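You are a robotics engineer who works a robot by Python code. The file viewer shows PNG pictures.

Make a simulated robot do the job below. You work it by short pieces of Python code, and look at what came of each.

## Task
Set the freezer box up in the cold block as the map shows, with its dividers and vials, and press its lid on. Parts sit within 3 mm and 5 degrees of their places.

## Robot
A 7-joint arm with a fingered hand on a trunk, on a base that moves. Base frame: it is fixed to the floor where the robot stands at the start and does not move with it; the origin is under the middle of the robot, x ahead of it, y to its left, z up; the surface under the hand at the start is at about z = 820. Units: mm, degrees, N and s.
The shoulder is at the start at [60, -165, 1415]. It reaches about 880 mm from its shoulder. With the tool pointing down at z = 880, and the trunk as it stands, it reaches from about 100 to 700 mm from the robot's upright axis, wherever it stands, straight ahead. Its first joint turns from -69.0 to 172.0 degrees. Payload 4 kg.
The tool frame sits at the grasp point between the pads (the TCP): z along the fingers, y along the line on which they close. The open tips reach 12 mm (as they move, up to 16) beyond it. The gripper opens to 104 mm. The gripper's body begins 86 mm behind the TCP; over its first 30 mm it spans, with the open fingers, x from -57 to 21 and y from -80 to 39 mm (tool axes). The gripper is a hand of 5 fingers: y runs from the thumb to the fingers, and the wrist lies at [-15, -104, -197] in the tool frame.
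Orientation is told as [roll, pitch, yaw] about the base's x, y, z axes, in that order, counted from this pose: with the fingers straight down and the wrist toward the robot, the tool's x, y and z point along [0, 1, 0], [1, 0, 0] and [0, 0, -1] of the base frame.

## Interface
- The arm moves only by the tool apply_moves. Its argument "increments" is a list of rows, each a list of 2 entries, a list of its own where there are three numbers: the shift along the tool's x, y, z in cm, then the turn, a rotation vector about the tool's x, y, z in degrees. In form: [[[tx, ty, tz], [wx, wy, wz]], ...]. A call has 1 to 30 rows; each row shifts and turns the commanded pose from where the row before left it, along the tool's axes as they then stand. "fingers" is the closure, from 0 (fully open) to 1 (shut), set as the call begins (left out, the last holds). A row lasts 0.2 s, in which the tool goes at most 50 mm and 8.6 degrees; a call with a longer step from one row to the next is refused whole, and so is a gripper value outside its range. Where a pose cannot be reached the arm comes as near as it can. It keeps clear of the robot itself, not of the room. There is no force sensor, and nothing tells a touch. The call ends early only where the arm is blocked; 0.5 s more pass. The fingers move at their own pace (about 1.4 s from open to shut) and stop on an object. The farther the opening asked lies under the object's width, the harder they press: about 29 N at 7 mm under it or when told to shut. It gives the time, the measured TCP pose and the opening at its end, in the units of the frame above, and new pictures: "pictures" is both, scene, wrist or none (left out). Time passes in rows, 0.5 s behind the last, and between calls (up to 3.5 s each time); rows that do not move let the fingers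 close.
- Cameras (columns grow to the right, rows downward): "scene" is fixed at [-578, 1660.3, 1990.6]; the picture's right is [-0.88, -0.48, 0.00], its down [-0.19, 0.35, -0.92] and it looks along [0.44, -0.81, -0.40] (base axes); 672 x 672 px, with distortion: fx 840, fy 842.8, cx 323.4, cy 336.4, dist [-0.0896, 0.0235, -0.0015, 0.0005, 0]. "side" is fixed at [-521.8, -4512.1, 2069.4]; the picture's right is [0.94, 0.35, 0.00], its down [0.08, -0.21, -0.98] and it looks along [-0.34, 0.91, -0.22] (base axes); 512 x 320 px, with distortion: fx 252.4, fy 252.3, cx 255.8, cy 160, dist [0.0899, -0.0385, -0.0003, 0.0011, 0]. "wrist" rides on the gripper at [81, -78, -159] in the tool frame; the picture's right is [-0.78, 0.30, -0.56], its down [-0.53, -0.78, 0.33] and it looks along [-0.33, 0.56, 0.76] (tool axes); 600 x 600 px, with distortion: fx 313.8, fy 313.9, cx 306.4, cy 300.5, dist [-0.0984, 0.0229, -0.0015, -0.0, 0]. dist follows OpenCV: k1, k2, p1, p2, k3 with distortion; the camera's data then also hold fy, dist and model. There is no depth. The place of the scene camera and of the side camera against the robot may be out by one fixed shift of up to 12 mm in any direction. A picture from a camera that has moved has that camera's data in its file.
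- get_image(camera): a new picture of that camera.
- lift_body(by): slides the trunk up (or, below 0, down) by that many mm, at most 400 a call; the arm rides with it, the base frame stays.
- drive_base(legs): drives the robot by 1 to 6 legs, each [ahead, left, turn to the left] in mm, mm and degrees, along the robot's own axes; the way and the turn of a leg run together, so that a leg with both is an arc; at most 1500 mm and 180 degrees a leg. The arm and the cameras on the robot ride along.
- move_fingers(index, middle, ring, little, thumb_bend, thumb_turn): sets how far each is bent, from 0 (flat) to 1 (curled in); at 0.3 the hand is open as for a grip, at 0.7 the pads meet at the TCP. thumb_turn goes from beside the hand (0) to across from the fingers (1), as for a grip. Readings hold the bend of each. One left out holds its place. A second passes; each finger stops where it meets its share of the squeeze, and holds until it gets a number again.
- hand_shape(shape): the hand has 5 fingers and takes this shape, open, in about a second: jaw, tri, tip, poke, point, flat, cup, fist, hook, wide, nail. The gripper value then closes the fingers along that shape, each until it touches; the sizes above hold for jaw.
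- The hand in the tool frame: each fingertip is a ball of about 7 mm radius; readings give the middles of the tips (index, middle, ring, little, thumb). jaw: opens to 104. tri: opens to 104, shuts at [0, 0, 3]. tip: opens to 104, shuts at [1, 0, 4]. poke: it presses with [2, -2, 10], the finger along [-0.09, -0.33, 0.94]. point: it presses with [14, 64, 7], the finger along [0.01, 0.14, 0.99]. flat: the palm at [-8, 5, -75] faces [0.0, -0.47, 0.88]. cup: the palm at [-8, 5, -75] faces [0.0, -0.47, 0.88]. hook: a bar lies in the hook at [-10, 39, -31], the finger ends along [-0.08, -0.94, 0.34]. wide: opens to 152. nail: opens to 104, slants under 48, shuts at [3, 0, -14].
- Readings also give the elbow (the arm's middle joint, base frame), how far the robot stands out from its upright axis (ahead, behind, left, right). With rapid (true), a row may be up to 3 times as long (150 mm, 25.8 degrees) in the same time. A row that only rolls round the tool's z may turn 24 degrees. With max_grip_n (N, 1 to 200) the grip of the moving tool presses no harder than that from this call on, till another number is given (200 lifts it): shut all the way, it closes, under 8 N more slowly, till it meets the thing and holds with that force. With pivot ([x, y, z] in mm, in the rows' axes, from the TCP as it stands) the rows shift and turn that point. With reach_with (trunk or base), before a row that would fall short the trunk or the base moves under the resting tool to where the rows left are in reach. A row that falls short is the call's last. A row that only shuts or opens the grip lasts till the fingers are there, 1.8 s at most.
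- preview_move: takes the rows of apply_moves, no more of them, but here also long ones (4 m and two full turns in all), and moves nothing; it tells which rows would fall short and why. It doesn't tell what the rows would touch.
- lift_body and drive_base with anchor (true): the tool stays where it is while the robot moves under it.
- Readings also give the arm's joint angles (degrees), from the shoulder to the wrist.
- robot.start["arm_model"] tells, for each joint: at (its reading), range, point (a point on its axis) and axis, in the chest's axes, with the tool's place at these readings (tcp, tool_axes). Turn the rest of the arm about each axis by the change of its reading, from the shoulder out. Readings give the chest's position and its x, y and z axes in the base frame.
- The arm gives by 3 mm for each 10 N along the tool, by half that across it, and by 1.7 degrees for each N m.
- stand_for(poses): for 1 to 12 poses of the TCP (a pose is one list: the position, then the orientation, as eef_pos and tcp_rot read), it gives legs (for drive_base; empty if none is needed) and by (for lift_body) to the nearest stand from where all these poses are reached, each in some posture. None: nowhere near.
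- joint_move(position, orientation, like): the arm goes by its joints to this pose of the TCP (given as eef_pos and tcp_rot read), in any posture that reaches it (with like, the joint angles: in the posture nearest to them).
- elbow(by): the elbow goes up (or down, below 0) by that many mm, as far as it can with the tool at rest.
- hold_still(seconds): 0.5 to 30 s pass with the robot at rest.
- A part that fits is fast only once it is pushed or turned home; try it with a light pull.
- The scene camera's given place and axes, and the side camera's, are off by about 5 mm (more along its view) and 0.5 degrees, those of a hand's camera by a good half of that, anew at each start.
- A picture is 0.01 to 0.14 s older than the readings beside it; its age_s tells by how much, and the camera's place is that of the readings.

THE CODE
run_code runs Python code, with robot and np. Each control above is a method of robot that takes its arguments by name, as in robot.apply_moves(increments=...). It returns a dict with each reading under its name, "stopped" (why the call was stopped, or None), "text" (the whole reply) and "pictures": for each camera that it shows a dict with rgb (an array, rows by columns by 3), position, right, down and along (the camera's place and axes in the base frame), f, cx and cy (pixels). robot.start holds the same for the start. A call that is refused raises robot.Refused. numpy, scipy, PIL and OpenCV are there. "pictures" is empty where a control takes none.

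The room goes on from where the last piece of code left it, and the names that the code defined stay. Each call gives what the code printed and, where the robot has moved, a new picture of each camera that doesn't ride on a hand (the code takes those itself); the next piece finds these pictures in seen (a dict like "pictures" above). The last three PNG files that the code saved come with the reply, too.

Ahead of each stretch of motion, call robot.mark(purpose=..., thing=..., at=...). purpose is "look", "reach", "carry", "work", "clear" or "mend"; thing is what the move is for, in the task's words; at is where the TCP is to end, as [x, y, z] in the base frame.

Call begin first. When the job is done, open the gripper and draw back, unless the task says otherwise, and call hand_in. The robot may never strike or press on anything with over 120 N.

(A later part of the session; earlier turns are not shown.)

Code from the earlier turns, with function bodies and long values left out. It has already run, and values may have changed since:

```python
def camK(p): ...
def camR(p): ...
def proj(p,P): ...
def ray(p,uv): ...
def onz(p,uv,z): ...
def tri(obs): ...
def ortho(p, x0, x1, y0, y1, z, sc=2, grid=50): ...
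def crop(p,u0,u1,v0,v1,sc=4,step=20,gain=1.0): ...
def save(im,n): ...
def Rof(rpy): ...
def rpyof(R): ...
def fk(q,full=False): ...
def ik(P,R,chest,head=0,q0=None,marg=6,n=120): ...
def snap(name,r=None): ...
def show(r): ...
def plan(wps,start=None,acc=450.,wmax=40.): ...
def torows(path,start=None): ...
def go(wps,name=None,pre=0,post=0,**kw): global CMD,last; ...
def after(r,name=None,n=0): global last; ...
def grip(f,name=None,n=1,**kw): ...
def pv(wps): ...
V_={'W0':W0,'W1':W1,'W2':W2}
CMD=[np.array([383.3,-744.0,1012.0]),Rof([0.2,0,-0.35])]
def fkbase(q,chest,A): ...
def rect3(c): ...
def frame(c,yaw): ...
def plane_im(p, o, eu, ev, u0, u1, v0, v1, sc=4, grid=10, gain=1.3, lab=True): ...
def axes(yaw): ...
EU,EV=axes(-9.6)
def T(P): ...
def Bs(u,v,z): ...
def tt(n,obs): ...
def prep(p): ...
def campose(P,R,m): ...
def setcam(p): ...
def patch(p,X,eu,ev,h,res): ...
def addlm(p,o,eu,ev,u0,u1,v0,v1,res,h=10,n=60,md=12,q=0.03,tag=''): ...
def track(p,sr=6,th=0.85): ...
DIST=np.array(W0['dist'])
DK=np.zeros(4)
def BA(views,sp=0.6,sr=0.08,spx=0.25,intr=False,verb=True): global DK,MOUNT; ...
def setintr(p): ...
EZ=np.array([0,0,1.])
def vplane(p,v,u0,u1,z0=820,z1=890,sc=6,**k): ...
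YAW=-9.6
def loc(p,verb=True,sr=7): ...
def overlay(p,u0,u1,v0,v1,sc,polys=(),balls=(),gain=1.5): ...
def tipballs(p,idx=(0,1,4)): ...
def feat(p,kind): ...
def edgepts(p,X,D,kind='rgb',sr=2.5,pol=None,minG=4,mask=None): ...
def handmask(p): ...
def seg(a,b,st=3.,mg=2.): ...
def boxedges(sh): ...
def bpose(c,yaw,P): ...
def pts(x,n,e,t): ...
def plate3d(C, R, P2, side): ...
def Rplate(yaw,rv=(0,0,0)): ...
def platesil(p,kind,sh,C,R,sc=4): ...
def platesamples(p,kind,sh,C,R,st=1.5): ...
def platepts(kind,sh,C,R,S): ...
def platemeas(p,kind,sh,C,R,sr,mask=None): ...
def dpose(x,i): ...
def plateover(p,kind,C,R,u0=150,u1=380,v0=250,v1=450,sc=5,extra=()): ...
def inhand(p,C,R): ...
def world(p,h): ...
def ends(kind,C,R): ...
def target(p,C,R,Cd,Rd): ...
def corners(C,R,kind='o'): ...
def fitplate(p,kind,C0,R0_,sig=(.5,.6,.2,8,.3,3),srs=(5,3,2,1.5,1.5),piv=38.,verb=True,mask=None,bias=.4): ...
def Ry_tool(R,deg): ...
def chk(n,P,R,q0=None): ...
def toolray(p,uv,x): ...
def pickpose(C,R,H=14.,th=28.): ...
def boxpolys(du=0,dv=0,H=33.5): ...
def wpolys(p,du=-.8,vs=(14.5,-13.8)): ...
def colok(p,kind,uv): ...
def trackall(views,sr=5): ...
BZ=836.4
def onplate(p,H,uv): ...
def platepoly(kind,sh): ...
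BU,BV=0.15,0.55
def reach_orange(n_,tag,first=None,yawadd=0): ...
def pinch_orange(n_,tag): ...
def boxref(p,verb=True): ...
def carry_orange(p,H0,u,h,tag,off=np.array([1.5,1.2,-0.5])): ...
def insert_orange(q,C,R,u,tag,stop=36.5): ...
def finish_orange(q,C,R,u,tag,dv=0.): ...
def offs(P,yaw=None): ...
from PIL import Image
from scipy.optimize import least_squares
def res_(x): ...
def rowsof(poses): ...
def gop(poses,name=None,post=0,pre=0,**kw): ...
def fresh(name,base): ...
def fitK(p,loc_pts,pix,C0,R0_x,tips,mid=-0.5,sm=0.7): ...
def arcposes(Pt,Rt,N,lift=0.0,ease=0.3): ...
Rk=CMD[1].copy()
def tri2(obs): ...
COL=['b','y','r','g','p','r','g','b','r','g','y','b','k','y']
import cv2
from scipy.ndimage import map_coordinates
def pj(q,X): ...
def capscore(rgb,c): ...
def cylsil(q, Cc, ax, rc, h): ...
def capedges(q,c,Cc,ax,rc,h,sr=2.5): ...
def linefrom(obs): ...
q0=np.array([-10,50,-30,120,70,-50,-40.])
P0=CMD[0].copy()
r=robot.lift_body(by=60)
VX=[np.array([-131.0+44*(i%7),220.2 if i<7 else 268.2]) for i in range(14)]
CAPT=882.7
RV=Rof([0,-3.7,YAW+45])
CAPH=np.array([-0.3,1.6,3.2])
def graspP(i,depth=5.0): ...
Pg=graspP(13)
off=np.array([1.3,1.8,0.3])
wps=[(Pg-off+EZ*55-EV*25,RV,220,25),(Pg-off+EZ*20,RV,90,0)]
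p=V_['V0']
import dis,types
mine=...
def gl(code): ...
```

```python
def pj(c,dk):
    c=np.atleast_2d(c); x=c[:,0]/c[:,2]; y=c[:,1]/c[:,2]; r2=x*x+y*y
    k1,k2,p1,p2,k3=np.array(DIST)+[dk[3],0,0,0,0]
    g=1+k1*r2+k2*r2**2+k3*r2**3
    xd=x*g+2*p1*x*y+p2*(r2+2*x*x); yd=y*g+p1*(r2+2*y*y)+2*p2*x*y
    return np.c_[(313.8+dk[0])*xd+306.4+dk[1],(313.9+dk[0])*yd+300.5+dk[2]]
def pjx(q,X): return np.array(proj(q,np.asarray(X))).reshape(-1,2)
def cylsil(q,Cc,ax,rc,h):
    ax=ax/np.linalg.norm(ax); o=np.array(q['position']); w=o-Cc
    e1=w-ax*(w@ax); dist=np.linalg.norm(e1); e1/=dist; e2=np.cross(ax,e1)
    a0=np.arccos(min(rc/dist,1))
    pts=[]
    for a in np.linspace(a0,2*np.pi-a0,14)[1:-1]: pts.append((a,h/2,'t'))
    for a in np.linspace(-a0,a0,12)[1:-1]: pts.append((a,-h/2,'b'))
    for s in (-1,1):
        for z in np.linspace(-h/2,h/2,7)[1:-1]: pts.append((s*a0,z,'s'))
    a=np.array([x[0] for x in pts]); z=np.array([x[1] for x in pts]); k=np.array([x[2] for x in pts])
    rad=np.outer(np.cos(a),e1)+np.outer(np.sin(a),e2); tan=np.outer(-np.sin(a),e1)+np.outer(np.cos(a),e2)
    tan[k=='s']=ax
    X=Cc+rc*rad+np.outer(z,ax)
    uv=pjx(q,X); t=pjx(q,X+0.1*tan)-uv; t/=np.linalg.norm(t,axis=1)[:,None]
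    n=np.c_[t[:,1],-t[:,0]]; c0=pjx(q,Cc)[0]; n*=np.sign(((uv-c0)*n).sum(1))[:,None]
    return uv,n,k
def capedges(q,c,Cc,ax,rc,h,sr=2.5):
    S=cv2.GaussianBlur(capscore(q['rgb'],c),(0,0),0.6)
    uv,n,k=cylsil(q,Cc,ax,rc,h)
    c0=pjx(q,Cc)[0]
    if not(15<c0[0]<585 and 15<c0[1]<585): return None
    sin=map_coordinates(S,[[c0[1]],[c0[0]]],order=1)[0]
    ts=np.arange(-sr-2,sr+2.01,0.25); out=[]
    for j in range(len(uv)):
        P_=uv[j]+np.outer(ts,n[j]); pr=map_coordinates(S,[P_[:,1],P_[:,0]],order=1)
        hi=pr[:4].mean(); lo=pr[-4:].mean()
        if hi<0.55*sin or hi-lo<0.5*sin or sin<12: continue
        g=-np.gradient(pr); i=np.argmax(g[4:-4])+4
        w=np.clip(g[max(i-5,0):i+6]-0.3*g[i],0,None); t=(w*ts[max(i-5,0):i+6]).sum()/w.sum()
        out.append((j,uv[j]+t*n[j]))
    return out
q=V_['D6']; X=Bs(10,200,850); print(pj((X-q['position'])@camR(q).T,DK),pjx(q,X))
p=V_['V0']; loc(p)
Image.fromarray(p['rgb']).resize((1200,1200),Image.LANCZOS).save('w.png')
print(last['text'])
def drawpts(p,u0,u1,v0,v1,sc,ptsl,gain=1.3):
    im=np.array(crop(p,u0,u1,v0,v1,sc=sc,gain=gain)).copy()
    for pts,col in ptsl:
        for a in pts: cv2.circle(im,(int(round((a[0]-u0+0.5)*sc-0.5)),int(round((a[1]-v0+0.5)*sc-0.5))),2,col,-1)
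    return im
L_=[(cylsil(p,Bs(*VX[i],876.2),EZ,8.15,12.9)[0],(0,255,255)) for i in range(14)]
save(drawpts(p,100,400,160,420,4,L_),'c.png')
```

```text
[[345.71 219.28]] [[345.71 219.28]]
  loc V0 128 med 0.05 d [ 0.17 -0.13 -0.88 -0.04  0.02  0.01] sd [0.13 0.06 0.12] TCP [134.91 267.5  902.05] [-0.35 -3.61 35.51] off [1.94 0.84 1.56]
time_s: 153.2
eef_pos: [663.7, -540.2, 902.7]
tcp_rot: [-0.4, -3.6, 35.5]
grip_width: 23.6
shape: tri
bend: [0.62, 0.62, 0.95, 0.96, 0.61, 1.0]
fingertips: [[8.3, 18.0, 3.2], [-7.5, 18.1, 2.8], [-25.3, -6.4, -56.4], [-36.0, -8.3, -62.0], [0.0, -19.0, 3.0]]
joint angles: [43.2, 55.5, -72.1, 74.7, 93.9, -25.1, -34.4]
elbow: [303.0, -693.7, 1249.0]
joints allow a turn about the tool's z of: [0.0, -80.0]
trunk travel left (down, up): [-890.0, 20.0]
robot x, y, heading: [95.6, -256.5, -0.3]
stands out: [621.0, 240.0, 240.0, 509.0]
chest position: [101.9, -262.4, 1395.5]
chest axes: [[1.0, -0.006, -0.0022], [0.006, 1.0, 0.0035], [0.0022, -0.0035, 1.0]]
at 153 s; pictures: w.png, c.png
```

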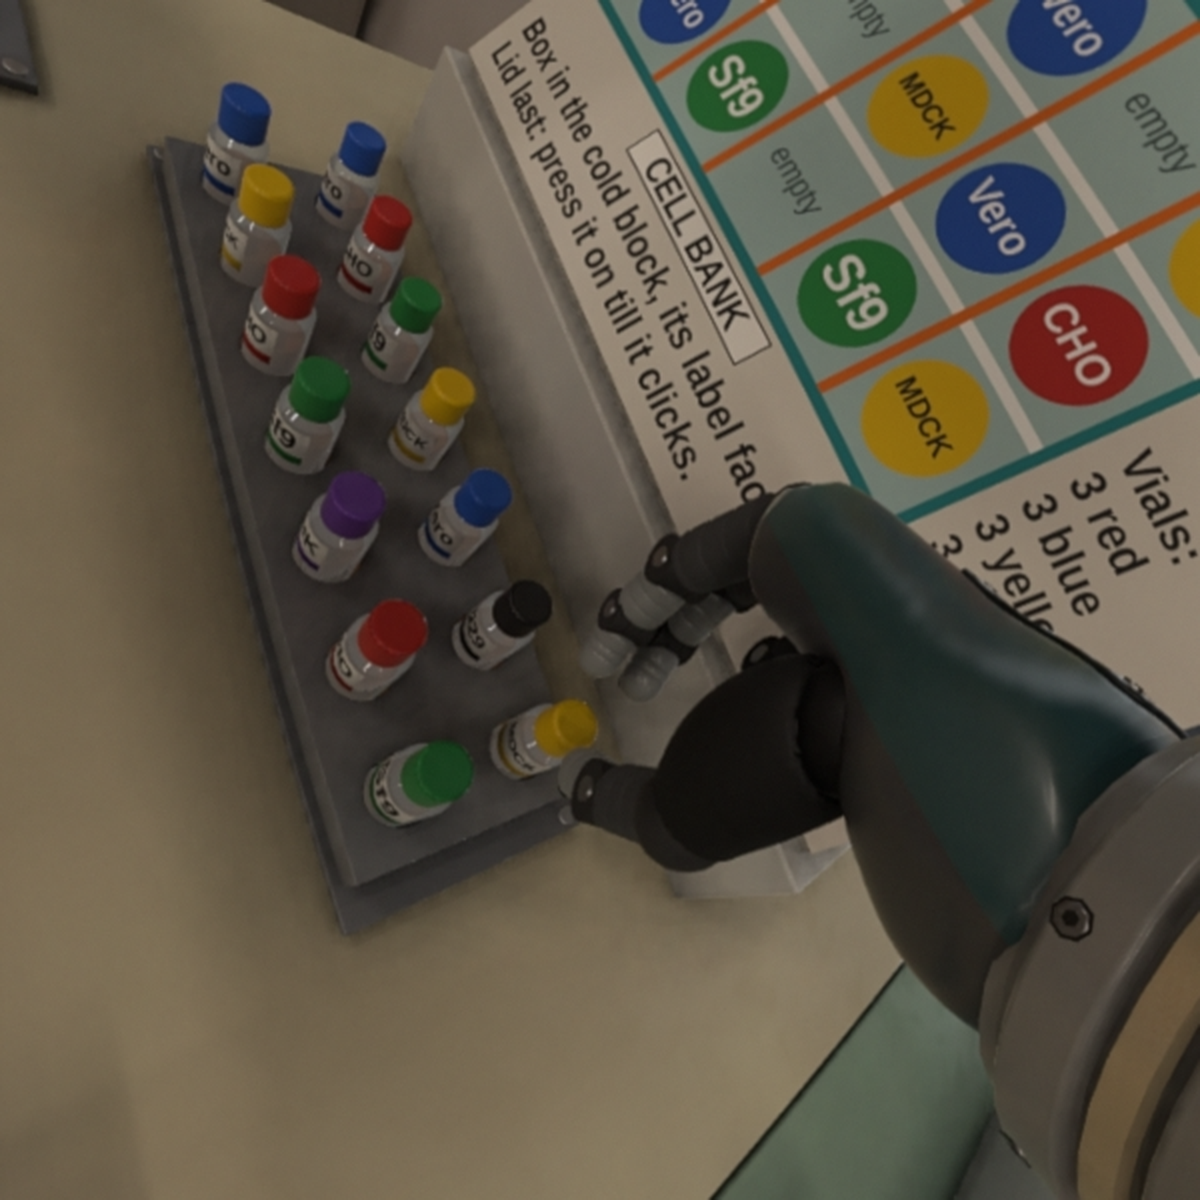

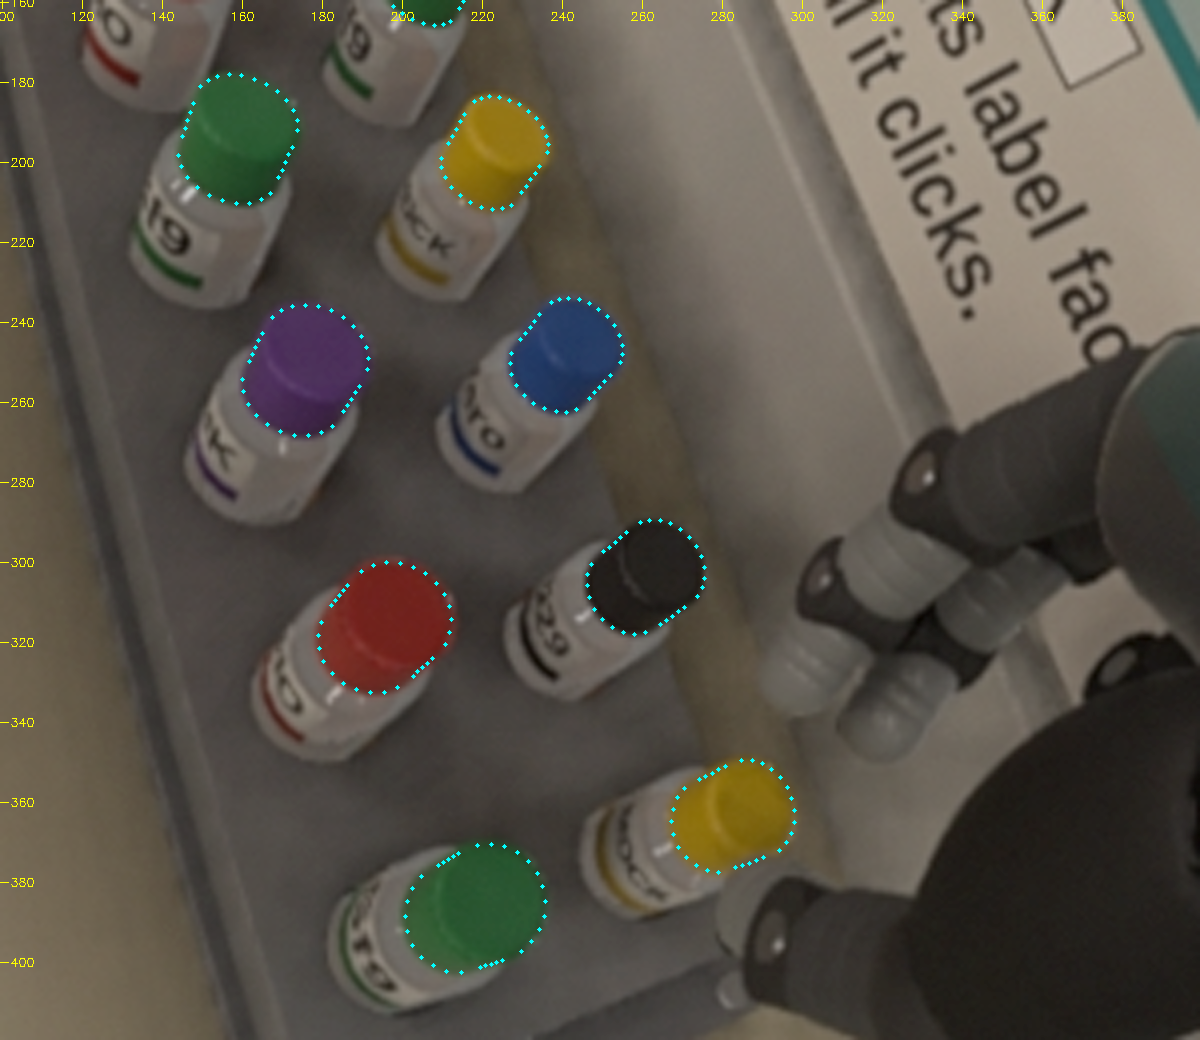

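```python
RV=Rof([0,-3.0,YAW+45]); CAPH=np.array([0.2,1.3,3.2])
def cmdfor(p,Pw,Rw):
    dR=p['R']@p['cmdR'].T
    return Pw-(p['P']-p['cmd']), dR.T@Rw
Pc,Rc_=cmdfor(p,graspP(13,5.5),RV)
go([(Pc,Rc_,70,0)],None)
grip(0.95,'V1',max_grip_n=6)
p=V_['V1']; loc(p)
print(last['fingertips'],last['grip_width'])
L_=[(cylsil(p,Bs(*VX[13],876.2),EZ,8.15,12.9)[0],(0,255,255))]
save(drawpts(p,240,360,300,410,8,L_),'c.png')
print('cap centre in tool',p['R'].T@(Bs(*VX[13],CAPT-5.5)-p['P']))
```

```text
None rows 3 t 154.3 stop None cmd [ 662.85 -541.71  878.77] meas-cmd [-0.25 -0.29  0.03] [-0.5  -0.25  0.17] grip 23.6
   !! ["joints allow a turn about the tool's z of: [0.0, -70.0]"]
V1 rows 1 t 155.6 stop None cmd [ 662.85 -541.71  878.77] meas-cmd [-0.55 -0.49  0.13] [-0.5  -0.25  0.17] grip 12.3
   !! ["joints allow a turn about the tool's z of: [0.0, -70.0]"]
  loc V1 104 med 0.05 d [ 0.43  1.22  0.61  0.07 -0.01  0.01] sd [0.15 0.07 0.12] TCP [134.6  266.58 879.84] [-0.15 -3.08 35.47] off [1.15 0.54 1.07]
[[8.9, 11.8, 3.9], [-9.0, 12.8, 3.0], [-25.8, -7.0, -60.3], [-35.6, -7.9, -66.0], [0.5, -13.3, 3.2]] 12.3
cap centre in tool [-0.01  2.13  2.76]
at 156 s; pictures: scene, side, c.png
```

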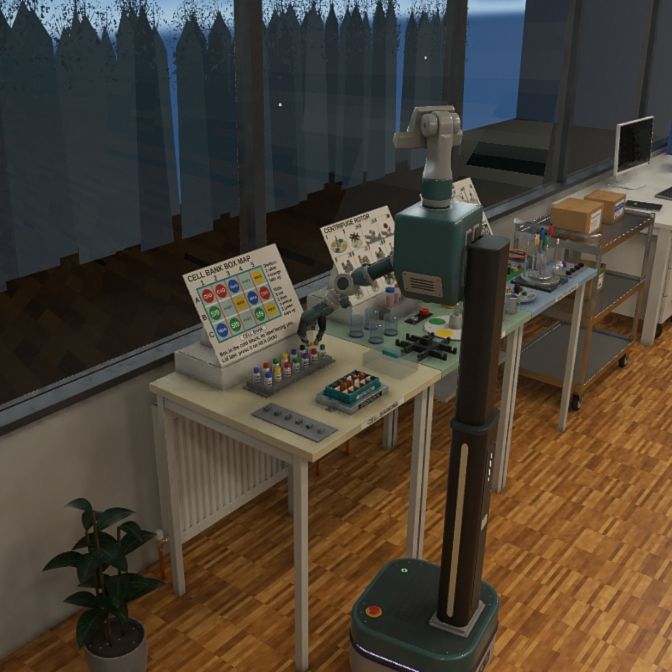

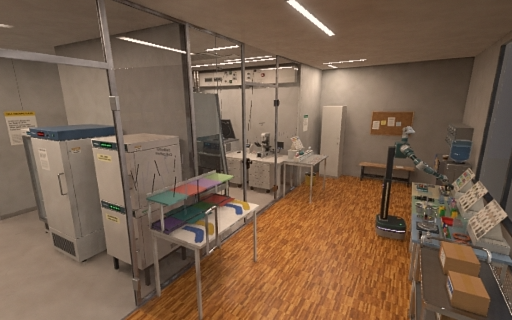

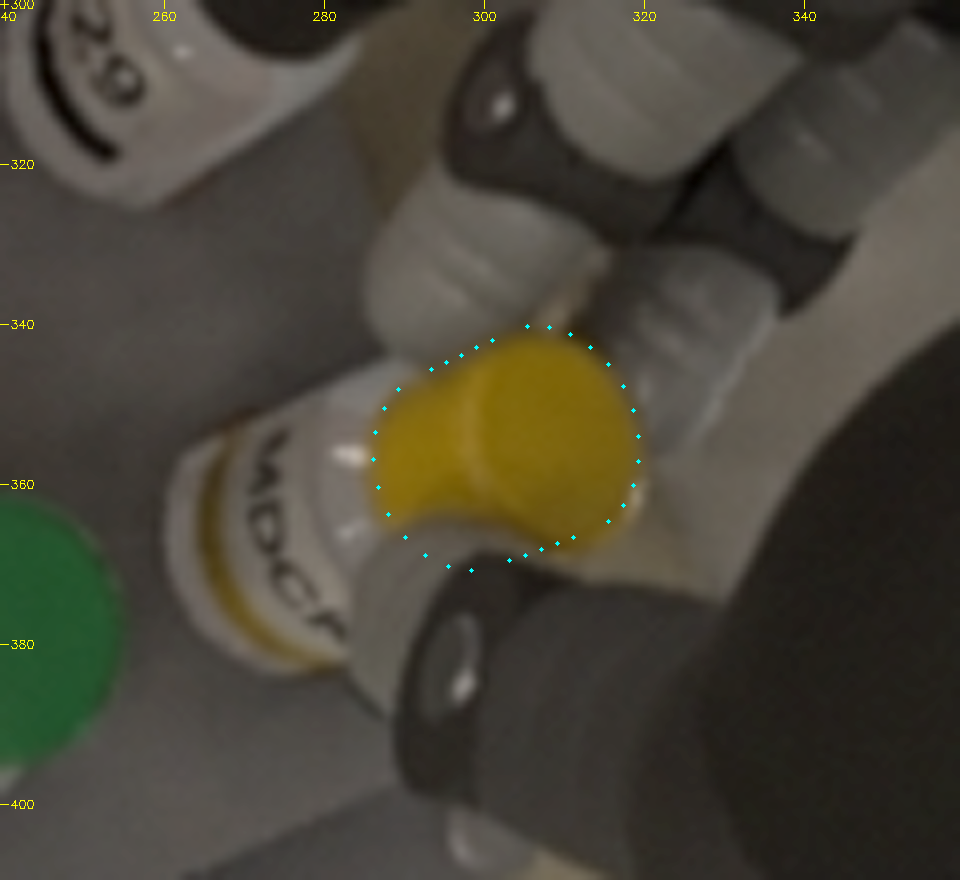

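```python
def cell(n):
    return np.array([BU+0.2+29*(int(n[1])-3), BV+0.2+29*{'A':1,'B':0,'C':-1}[n[0]]])
VL=57.5
HCAP=np.array([0.0,1.7,2.9])  # cap axis point 5.5 below top, tool frame
def holdP(n,zb): return Bs(*cell(n),zb+VL-5.5)-RV@HCAP
offB=np.array([1.1,1.1,0.6])
P0=CMD[0].copy(); Rv_=CMD[1].copy()
Pt=holdP('C5',880)-offB
robot.mark(purpose='carry',thing='yellow vial (MDCK) to C5',at=[float(x) for x in holdP('C5',BZ)])
wps=[(P0+EZ*20,Rv_,70,0.1),(np.r_[P0[:2],960],Rv_,170,14),(np.r_[Pt[:2],960],RV,260,22),(Pt,RV,120,0)]
path=plan(wps); print(len(path)); print(np.round([T(a[0]) for a in path]))
```

```text
15
[[135. 266. 887.]
 [135. 266. 901.]
 [135. 266. 925.]
 [135. 265. 948.]
 [133. 258. 959.]
 [129. 239. 960.]
 [120. 204. 960.]
 [108. 157. 960.]
 [ 96. 109. 960.]
 [ 84.  61. 960.]
 [ 73.  17. 960.]
 [ 65. -13. 960.]
 [ 62. -27. 957.]
 [ 61. -30. 943.]
 [ 61. -30. 934.]]
at 156 s; pictures: none, as the robot has not moved
```

```python
go(wps,'V2')
p=V_['V2']; loc(p)
print(last['fingertips'],last['grip_width'])
Image.fromarray(p['rgb']).resize((1200,1200),Image.LANCZOS).save('w.png')
Cc=p['P']+p['R']@HCAP-EZ*1.0
L_=[(cylsil(p,Cc,EZ,8.15,12.9)[0],(0,255,255)),(cylsil(p,Cc-EZ*(VL-6.5-20),EZ,11.25,40)[0],(255,0,255))]
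save(drawpts(p,210,340,300,420,8,L_),'c.png')
```

```text
V2 rows 15 t 159.8 stop None cmd [ 383.41 -418.99  934.21] meas-cmd [ 0.69  0.39 -0.61] [-0.19 -0.26 -0.02] grip 10.8
   !! ["joints allow a turn about the tool's z of: [140.0, -20.0]"]
  loc V2 171 med 0.05 d [ 0.87  0.44 -0.02  0.02 -0.06 -0.09] sd [0.12 0.16 0.17] TCP [ 59.94 -28.45 933.84] [-0.28 -3.18 35.36] off [ 2.15  0.64 -0.37]
[[9.4, 10.7, 4.1], [-8.8, 12.1, 3.2], [-25.1, -4.5, -64.9], [-36.8, -6.2, -71.7], [0.5, -13.3, 3.2]] 10.8
at 160 s; pictures: scene, side, w.png, c.png
```

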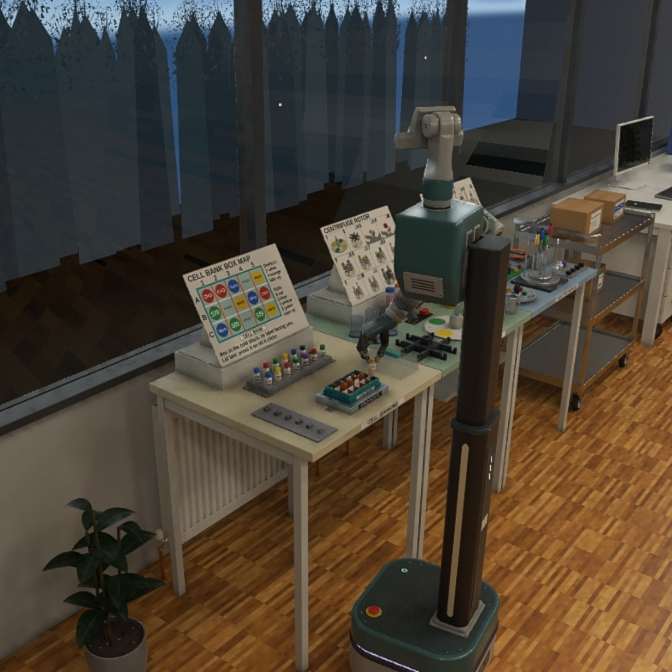

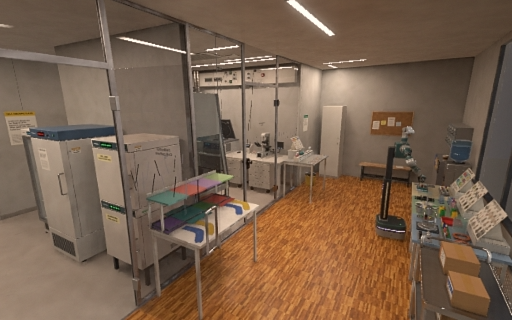

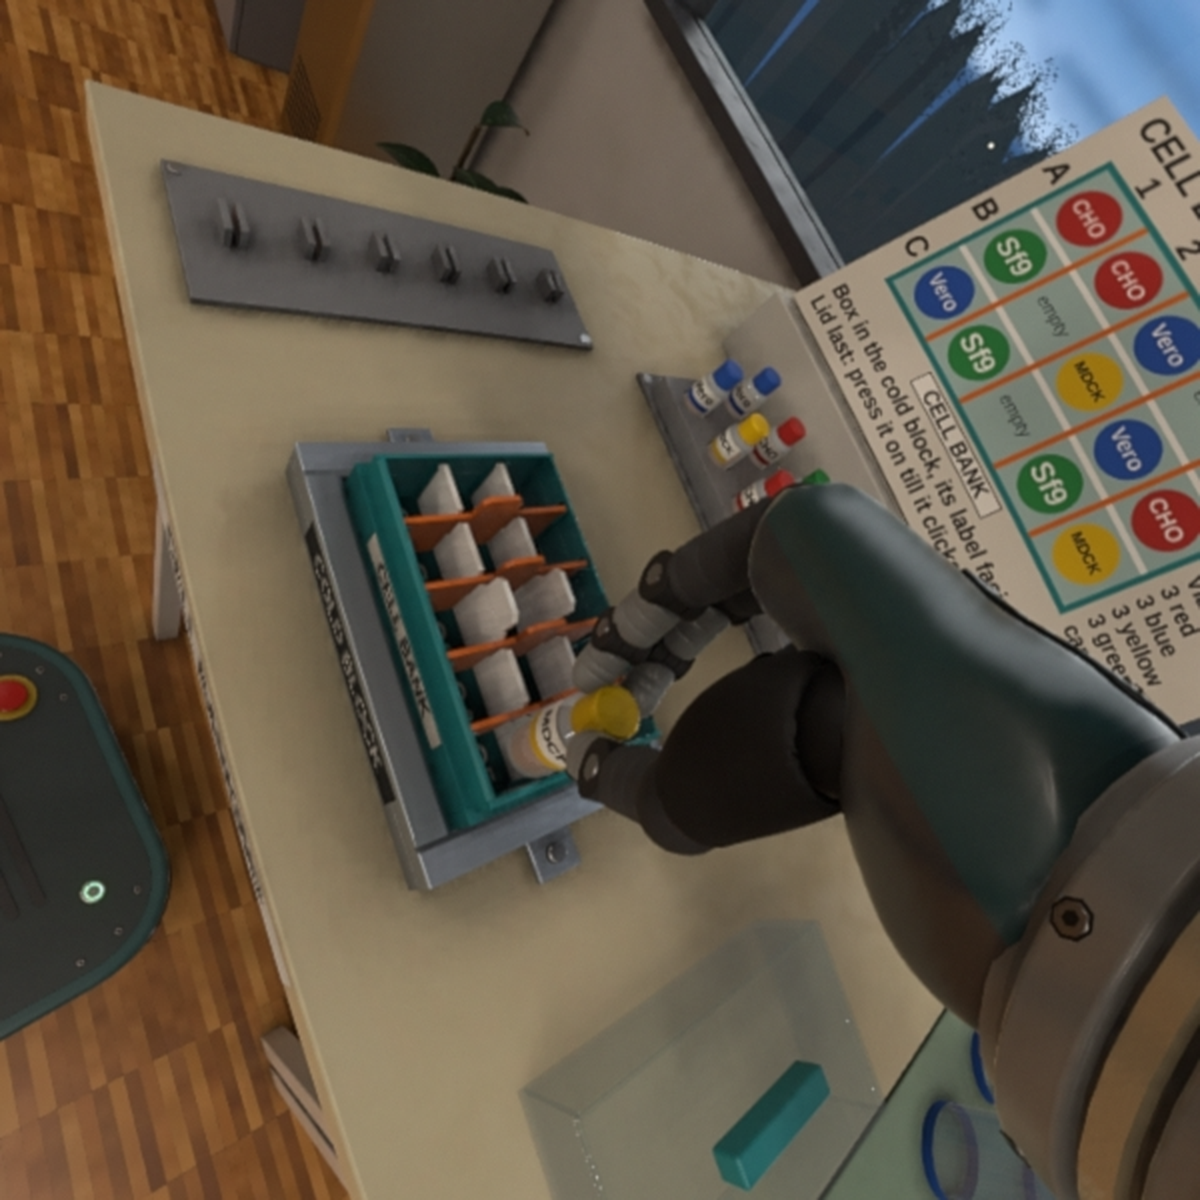

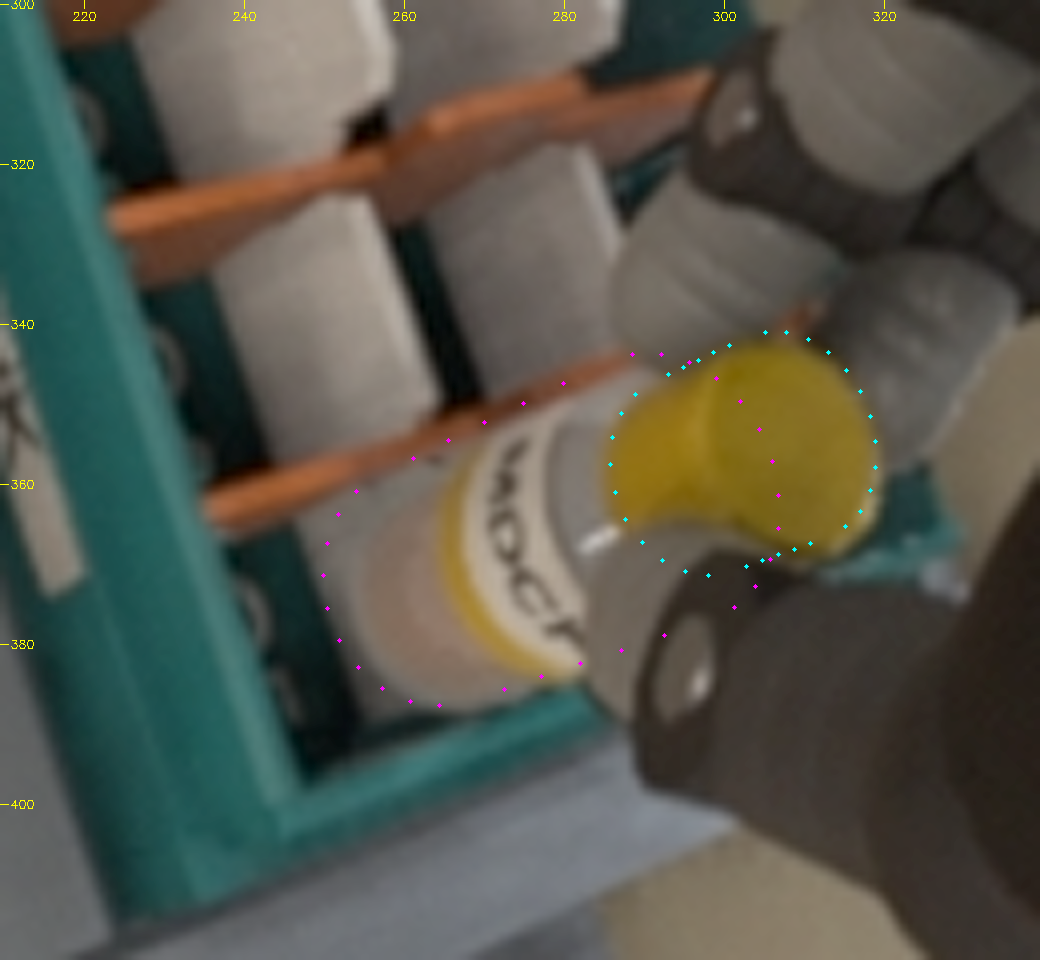

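```python
def capfit(q,c,C0,ax=EZ,free3=False):
    x=np.zeros(2)
    for sr in (2.5,1.5):
        e=capedges(q,c,C0+x[0]*EU+x[1]*EV,ax,8.15,12.9,sr)
        j=[a for a,b in e]; m=np.array([b for a,b in e])
        def f(x):
            uv,n,_=cylsil(q,C0+x[0]*EU+x[1]*EV,ax,8.15,12.9); return ((m-uv[j])*n[j]).sum(1)
        s=least_squares(f,x,loss='cauchy',f_scale=0.35); x=s.x
    return C0+x[0]*EU+x[1]*EV,len(j),float(np.median(np.abs(s.fun)))
def hp(rgb):
    g=np.log(cv2.cvtColor(rgb,cv2.COLOR_RGB2GRAY).astype(np.float32)+8)
    return cv2.GaussianBlur(g,(0,0),0.7)-cv2.GaussianBlur(g,(0,0),3)
def labelpts(q,B,ax):
    o=np.array(q['position']); w=o-B; e1=w-ax*(w@ax); e1/=np.linalg.norm(e1); e2=np.cross(ax,e1)
    a,z=np.meshgrid(np.radians(np.linspace(-70,70,29)),np.linspace(17,35,19))
    return B+11.1*(np.outer(np.cos(a).ravel(),e1)+np.outer(np.sin(a).ravel(),e2))+np.outer(z.ravel(),ax)
def vialhand(pg,pc,i,verb=True):
    c=COL[i]
    Cg,n1,m1=capfit(pg,c,Bs(*VX[i],876.2)); Bg=Bs(*VX[i],CAPT-VL); ax=(Cg-Bg)/np.linalg.norm(Cg-Bg)
    toh=lambda q,X:(X-q['P'])@q['R']; tow=lambda q,X:q['P']+X@q['R'].T
    Cc,n2,m2=capfit(pc,c,tow(pc,toh(pg,Cg)))
    X=labelpts(pg,Bg,ax); uv=pjx(pg,X)
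    # keep clear of the thumb
    th=pjx(pg,tow(pg,np.array([[0.5,-13.3,3.2],[0.5,-17,-5]])))
    ok=np.min(np.linalg.norm(uv[:,None]-th[None],axis=2),1)>14.5
    X=X[ok]; uv=uv[ok]
    A=map_coordinates(hp(pg['rgb']),[uv[:,1],uv[:,0]],order=1); A=(A-A.mean())/A.std()
    H2=hp(pc['rgb']); X2=tow(pc,toh(pg,X)); hrel=((X-Bg)@ax)/(VL-6.45)
    dC=Cc-tow(pc,toh(pg,Cg))
    def sc(d):
        dB=d[0]*EU+d[1]*EV
        u2=pjx(pc,X2+np.outer(hrel,dC)+np.outer(1-hrel,dB))
        B_=map_coordinates(H2,[u2[:,1],u2[:,0]],order=1); return float((A*(B_-B_.mean())).mean()/B_.std())
    g=np.arange(-8,8.1,0.5); S=np.array([[sc((a,b)) for b in g] for a in g]); k=np.unravel_index(S.argmax(),S.shape)
    from scipy.optimize import minimize
    s=minimize(lambda d:-sc(d),[g[k[0]],g[k[1]]],method='Nelder-Mead',options=dict(xatol=0.02,fatol=1e-4,initial_simplex=np.array([[0,0],[.4,0],[0,.4]])+[g[k[0]],g[k[1]]]))
    Bc=tow(pc,toh(pg,Bg))+s.x[0]*EU+s.x[1]*EV
    if verb: print(' cap at pick',np.round(T(Cg)[:2]-VX[i],2),n1,round(m1,2),'| cap shift',np.round([dC@EU,dC@EV],2),n2,round(m2,2),'| foot shift',np.round(s.x,2),'ncc',round(-s.fun,2),'| cap',np.round(T(Cc),1),'foot',np.round(T(Bc),1))
    return Cc,Bc,-s.fun
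Cc,Bc,ncc=vialhand(V_['V1'],V_['V2'],13)
print(cell('C5'))
ax=(Cc-Bc)/np.linalg.norm(Cc-Bc)
L_=[(cylsil(p,Cc,ax,8.15,12.9)[0],(0,255,255)),(cylsil(p,Bc+ax*20,ax,11.0,40)[0],(255,0,255))]
save(drawpts(p,235,325,335,400,14,L_,gain=2.0),'c.png')
save(plane_im(p,Bs(BU,BV,BZ+32),EU,EV,-80,80,-50,50,8,10,1.5),'d.png')
```

```text
cap at pick [ 0.64 -0.52] 25 0.26 | cap shift [ 0.4  -0.66] 25 0.22 | foot shift [ 1.41 -0.31] ncc 0.65 | cap [ 59.4 -28.  930.2] foot [ 59.8 -27.  879.2]
[ 58.35 -28.25]
at 160 s; pictures: c.png, d.png
```

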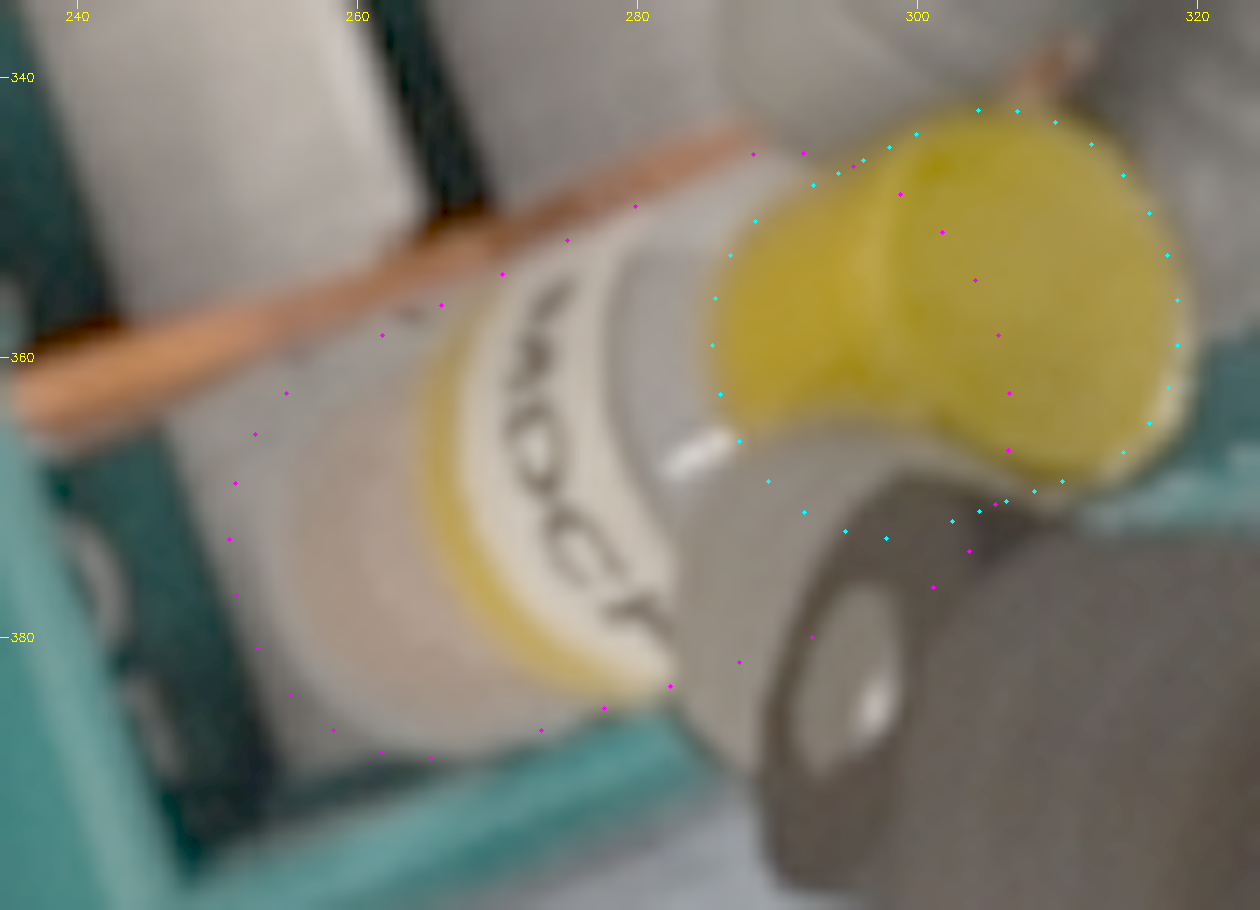

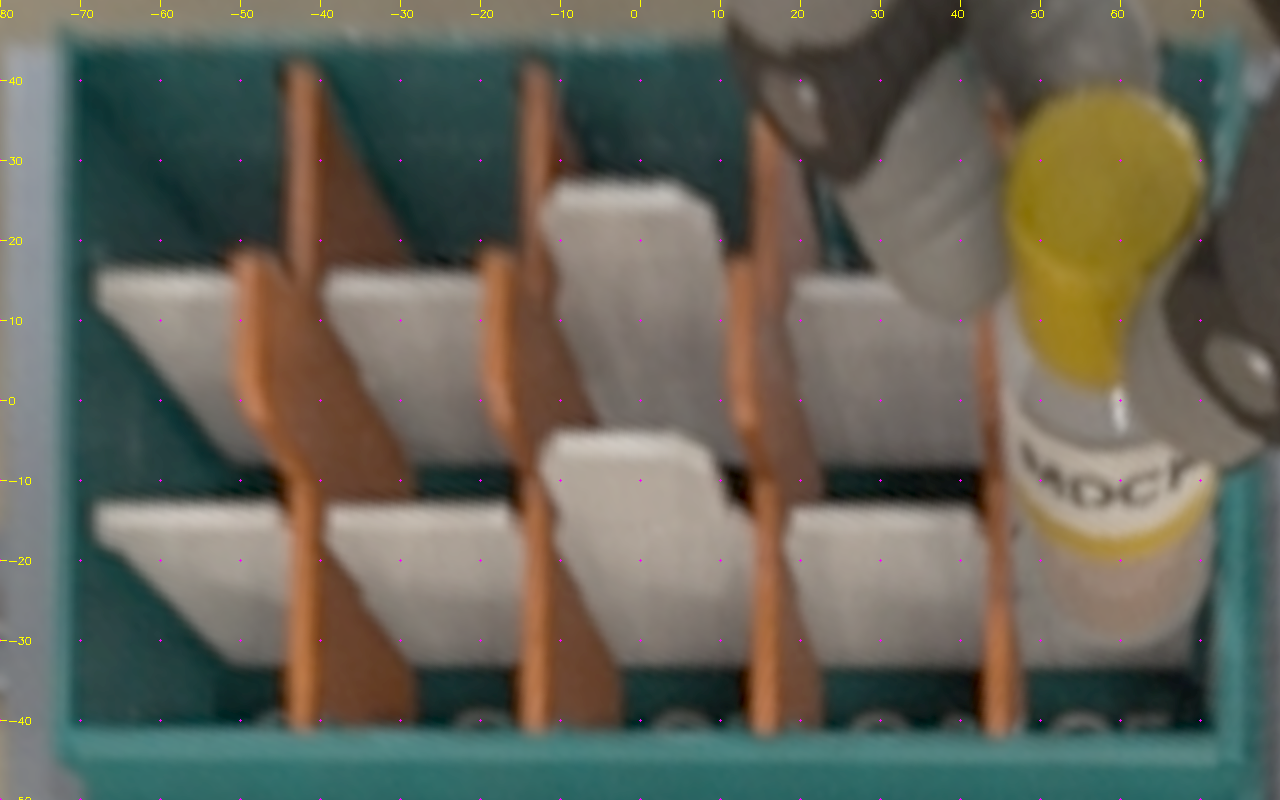

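```python
BU,BV=1.25,0.85
def cell(n): return np.array([BU+29*(int(n[1])-3), BV+29*{'A':1,'B':0,'C':-1}[n[0]]])
def setdown(p,Cc,Bc,n,name,gap=0.4):
    mid=0.65*T(Bc)+0.35*T(Cc)
    d=cell(n)-mid[:2]; dv=d[0]*EU+d[1]*EV
    h=T(Bc)[2]-(BZ+gap)
    P0=CMD[0].copy(); R_=CMD[1].copy()
    print(' corr',np.round(d,2),'down',round(h,1))
    N=6 if h<47 else 7
    s=np.array([0.07,0.22,0.46,0.72,0.92,1.0]) if N==6 else np.array([0.05,0.16,0.36,0.58,0.79,0.94,1.0])
    gop([(P0+dv-EZ*h*a,R_) for a in s],name)
setdown(p,Cc,Bc,'C5','V3')
p=V_['V3']; loc(p); print(last['fingertips'],last['grip_width'])
Cf,n_,m_=capfit(p,'y',p['P']+p['R']@(V_['V2']['R'].T@(Cc-V_['V2']['P']))); print(T(Cf),n_,m_)
save(drawpts(p,200,350,290,430,7,[(cylsil(p,Cf,EZ,8.15,12.9)[0],(0,255,255))]),'c.png')
```

```text
corr [-0.37 -0.82] down 42.4
V3 rows 0 t 161.3 stop None cmd [ 382.66 -418.49  891.8 ] meas-cmd [ 0.44  0.69 -0.  ] [-0.19 -0.26  0.08] grip 10.7
   !! ["joints allow a turn about the tool's z of: [150.0, -30.0]"]
  loc V3 161 med 0.04 d [ 0.67  0.84 -0.09  0.1  -0.13 -0.03] sd [0.12 0.17 0.15] TCP [ 59.68 -29.37 891.2 ] [-0.28 -3.23 35.38] off [ 2.03  0.54 -0.61]
[[9.4, 10.7, 4.1], [-8.4, 13.1, 4.5], [-24.5, -4.4, -66.5], [-36.8, -6.2, -71.7], [0.5, -13.3, 3.2]] 10.7
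[ 59.13 -28.61 887.56] 25 0.2515969906872969
at 161 s; pictures: scene, side, c.png
```

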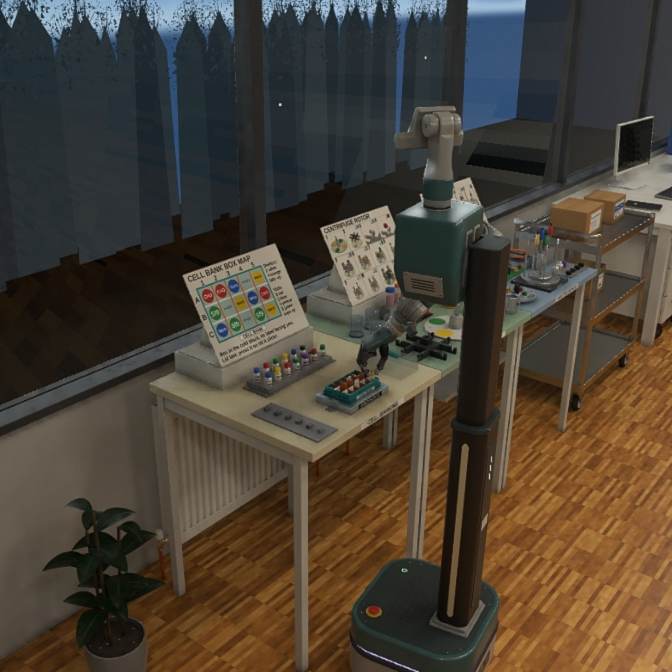

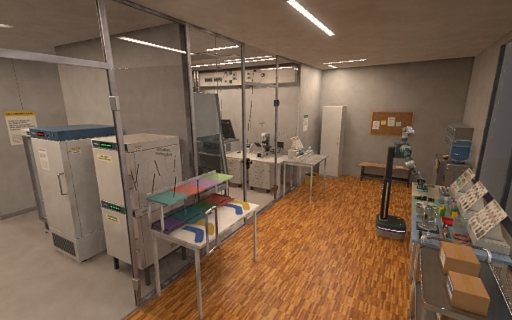

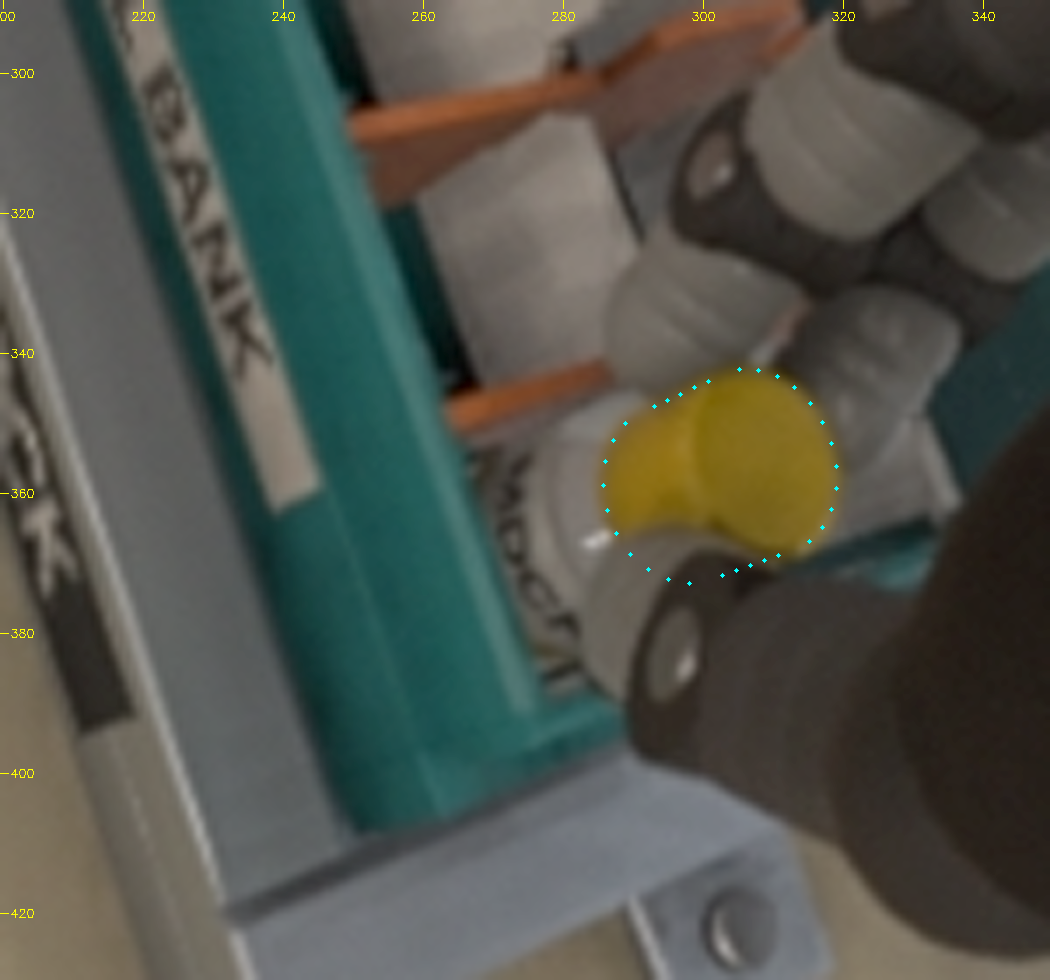

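```python
offR=np.array([1.5,0.7,1.2]); offB=np.array([2.1,0.6,-0.5])
CAPH=np.array([0.2,1.3,3.2])
NAME={'y':'yellow vial (MDCK)','g':'green vial (Sf9)','b':'blue vial (Vero)','r':'red vial (CHO)'}
RVc=Rof([0.15,-2.9,YAW+45])
def reachvial(i,n,tag):
    P0=CMD[0].copy(); R_=CMD[1].copy(); Pg=graspP(i,5.5); Pc=Pg-offR
    robot.mark(purpose='reach',thing=NAME[COL[i]]+' for '+n,at=[float(x) for x in Pg])
    wps=[(np.r_[P0[:2],922],R_,120,12),(np.r_[Pc[:2],916],RVc,300,18),(Pc,RVc,80,0)]
    go(wps,tag+'a',pre=1,fingers=0.78)
    p=V_[tag+'a']; loc(p)
    Cf,n_,m_=capfit(p,COL[i],Bs(*VX[i],876.2))
    e=Cf+EZ*1.0-(p['P']+p['R']@CAPH)
    print(' cap',np.round(T(Cf)[:2]-VX[i],2),n_,'error to fix',np.round(e,2),last['fingertips'][0],last['fingertips'][4])
    return p,e
def gripvial(i,e,tag):
    if np.linalg.norm(e)>0.8:
        gop([(CMD[0]+e,CMD[1].copy())],tag+'b',post=2,fingers=0.95,max_grip_n=6)
    else: grip(0.95,tag+'b',max_grip_n=6)
    p=V_[tag+'b']; loc(p); print(' tips',last['fingertips'][0],last['fingertips'][1],last['fingertips'][4],last['grip_width'])
    return p
def carryvial(i,n,tag,zb):
    P0=CMD[0].copy(); R_=CMD[1].copy(); Pt=holdP(n,zb)-offB
    robot.mark(purpose='carry',thing=NAME[COL[i]]+' to '+n,at=[float(x) for x in holdP(n,BZ)])
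    wps=[(P0+EZ*20,R_,70,0.1),(np.r_[P0[:2],962],R_,170,14),(np.r_[Pt[:2],962],RVc,280,14),(Pt,RVc,120,0)]
    go(wps,tag+'c'); p=V_[tag+'c']; loc(p)
    print(' tips',last['fingertips'][0],last['fingertips'][1],last['fingertips'][4],last['grip_width'])
    Cc,Bc,ncc=vialhand(V_[tag+'b'],p,i); print(' cell',cell(n))
    ax=(Cc-Bc)/np.linalg.norm(Cc-Bc)
    L_=[(cylsil(p,Cc,ax,8.15,12.9)[0],(0,255,255)),(cylsil(p,Bc+ax*20,ax,11.0,40)[0],(255,0,255))]
    a=drawpts(p,225,335,320,420,8,L_,gain=1.6); b=plane_im(p,Bs(BU,BV,BZ+32),EU,EV,-80,80,-50,50,8,10,1.5)
    save(np.hstack([a,b]),'c.png')
    return p,Cc,Bc,ncc
robot.mark(purpose='clear',thing='yellow vial (MDCK) in C5',at=[float(x) for x in CMD[0]+30*EZ])
p,e=reachvial(6,'C4','C4')
save(drawpts(p,220,370,290,420,6,[(cylsil(p,Bs(*VX[6],876.2),EZ,8.15,12.9)[0],(0,255,255))]),'c.png')
```

```text
Traceback (most recent call last):
  File "code119", line 34, in <module>
    p,e=reachvial(6,'C4','C4')
        ~~~~~~~~~^^^^^^^^^^^^^
  File "code119", line 9, in reachvial
    go(wps,tag+'a',pre=1,fingers=0.78)
    ~~^^^^^^^^^^^^^^^^^^^^^^^^^^^^^^^^
  File "code10", line 51, in go
    r=robot.apply_moves(increments=rows,**kw)
Refused: row 7 steps farther than a row can; nothing moved
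at 161 s; pictures: scene, side
```

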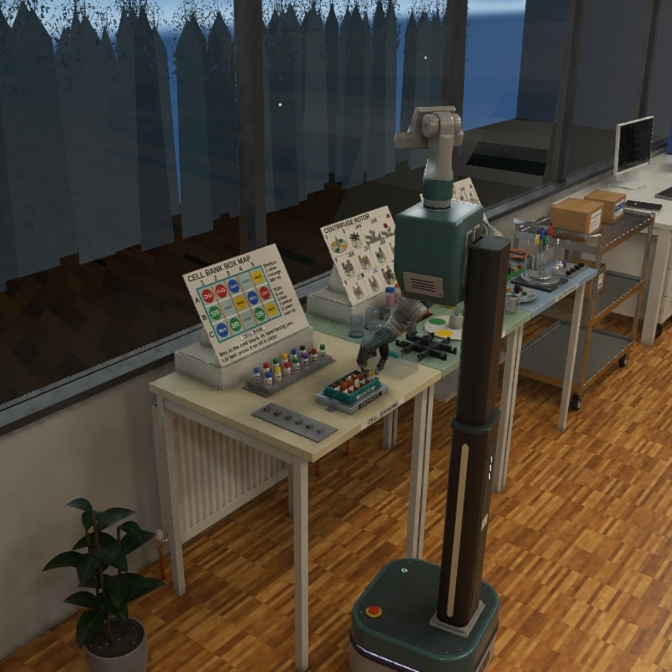

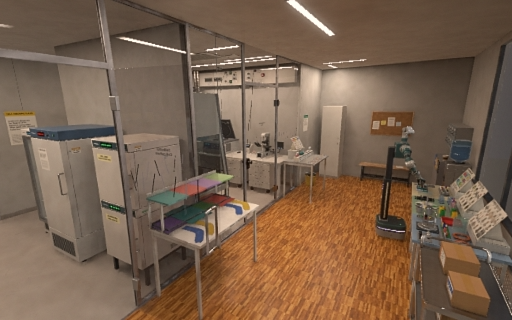

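```python
print(T(CMD[0]))
def release(i,n,tag):
    robot.mark(purpose='clear',thing=NAME[COL[i]]+' in '+n,at=[float(x) for x in CMD[0]])
    grip(0.78,tag+'e'); p=V_[tag+'e']; loc(p)
    return p
def reachvial(i,n,tag):
    P0=CMD[0].copy(); R_=CMD[1].copy(); Pg=graspP(i,5.5); Pc=Pg-offR
    robot.mark(purpose='reach',thing=NAME[COL[i]]+' for '+n,at=[float(x) for x in Pg])
    wps=[(np.r_[P0[:2],924],R_,120,12),(np.r_[Pc[:2],918],RVc,240,16),(Pc,RVc,80,0)]
    go(wps,tag+'a')
    p=V_[tag+'a']; loc(p)
    Cf,n_,m_=capfit(p,COL[i],Bs(*VX[i],876.2))
    e=Cf+EZ*1.0-(p['P']+p['R']@CAPH)
    print(' cap',np.round(T(Cf)[:2]-VX[i],2),n_,'error to fix',np.round(e,2),last['fingertips'][0],last['fingertips'][4])
    return p,e
def carryvial(i,n,tag,zb):
    P0=CMD[0].copy(); R_=CMD[1].copy(); Pt=holdP(n,zb)-offB
    robot.mark(purpose='carry',thing=NAME[COL[i]]+' to '+n,at=[float(x) for x in holdP(n,BZ)])
    wps=[(P0+EZ*20,R_,70,0.1),(np.r_[P0[:2],964],R_,170,14),(np.r_[Pt[:2],964],RVc,240,12),(Pt,RVc,120,0)]
    go(wps,tag+'c'); p=V_[tag+'c']; loc(p)
    print(' tips',last['fingertips'][0],last['fingertips'][1],last['fingertips'][4],last['grip_width'])
    Cc,Bc,ncc=vialhand(V_[tag+'b'],p,i); print(' cell',cell(n))
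    ax=(Cc-Bc)/np.linalg.norm(Cc-Bc)
    L_=[(cylsil(p,Cc,ax,8.15,12.9)[0],(0,255,255)),(cylsil(p,Bc+ax*20,ax,11.0,40)[0],(255,0,255))]
    a=drawpts(p,225,335,320,420,8,L_,gain=1.6); b=plane_im(p,Bs(BU,BV,BZ+32),EU,EV,-80,80,-50,50,8,10,1.5)
    save(np.hstack([a,b]),'c.png')
    return p,Cc,Bc,ncc
p=release(13,'C5','C5')
save(drawpts(p,220,370,290,420,6,[(cylsil(p,Bs(*cell('C5'),887.5),EZ,8.15,12.9)[0],(0,255,255))]),'b.png')
P0=CMD[0].copy(); Pc=graspP(6,5.5)-offR
path=plan([(np.r_[P0[:2],924],CMD[1],120,12),(np.r_[Pc[:2],918],RVc,240,16),(Pc,RVc,80,0)]); print(np.round([T(a[0]) for a in path],1))
```

```text
[ 60.55 -31.28 891.8 ]
C5e rows 1 t 162.9 stop None cmd [ 382.66 -418.49  891.8 ] meas-cmd [ 0.24  0.49 -0.3 ] [-0.24 -0.17 -0.02] grip 22.3
   !! ["joints allow a turn about the tool's z of: [150.0, -30.0]"]
  loc C5e 163 med 0.04 d [ 0.8   0.87 -0.12  0.1  -0.14 -0.01] sd [0.12 0.18 0.14] TCP [ 59.82 -29.41 890.85] [-0.29 -3.19 35.37] off [ 1.97  0.41 -0.95]
[[ 60.6 -31.3 900.5]
 [ 60.8 -30.4 917.7]
 [ 63.8 -20.6 923.7]
 [ 70.6   2.5 923.2]
 [ 82.1  40.9 922.3]
 [ 95.2  84.6 921.2]
 [108.3 128.4 920.2]
 [120.9 170.5 919.1]
 [129.6 199.4 918.4]
 [133.9 214.  914.2]
 [135.1 217.9 903. ]
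 [135.1 217.9 887.8]
 [135.1 217.9 879.1]]
at 163 s; pictures: scene, side, b.png
```

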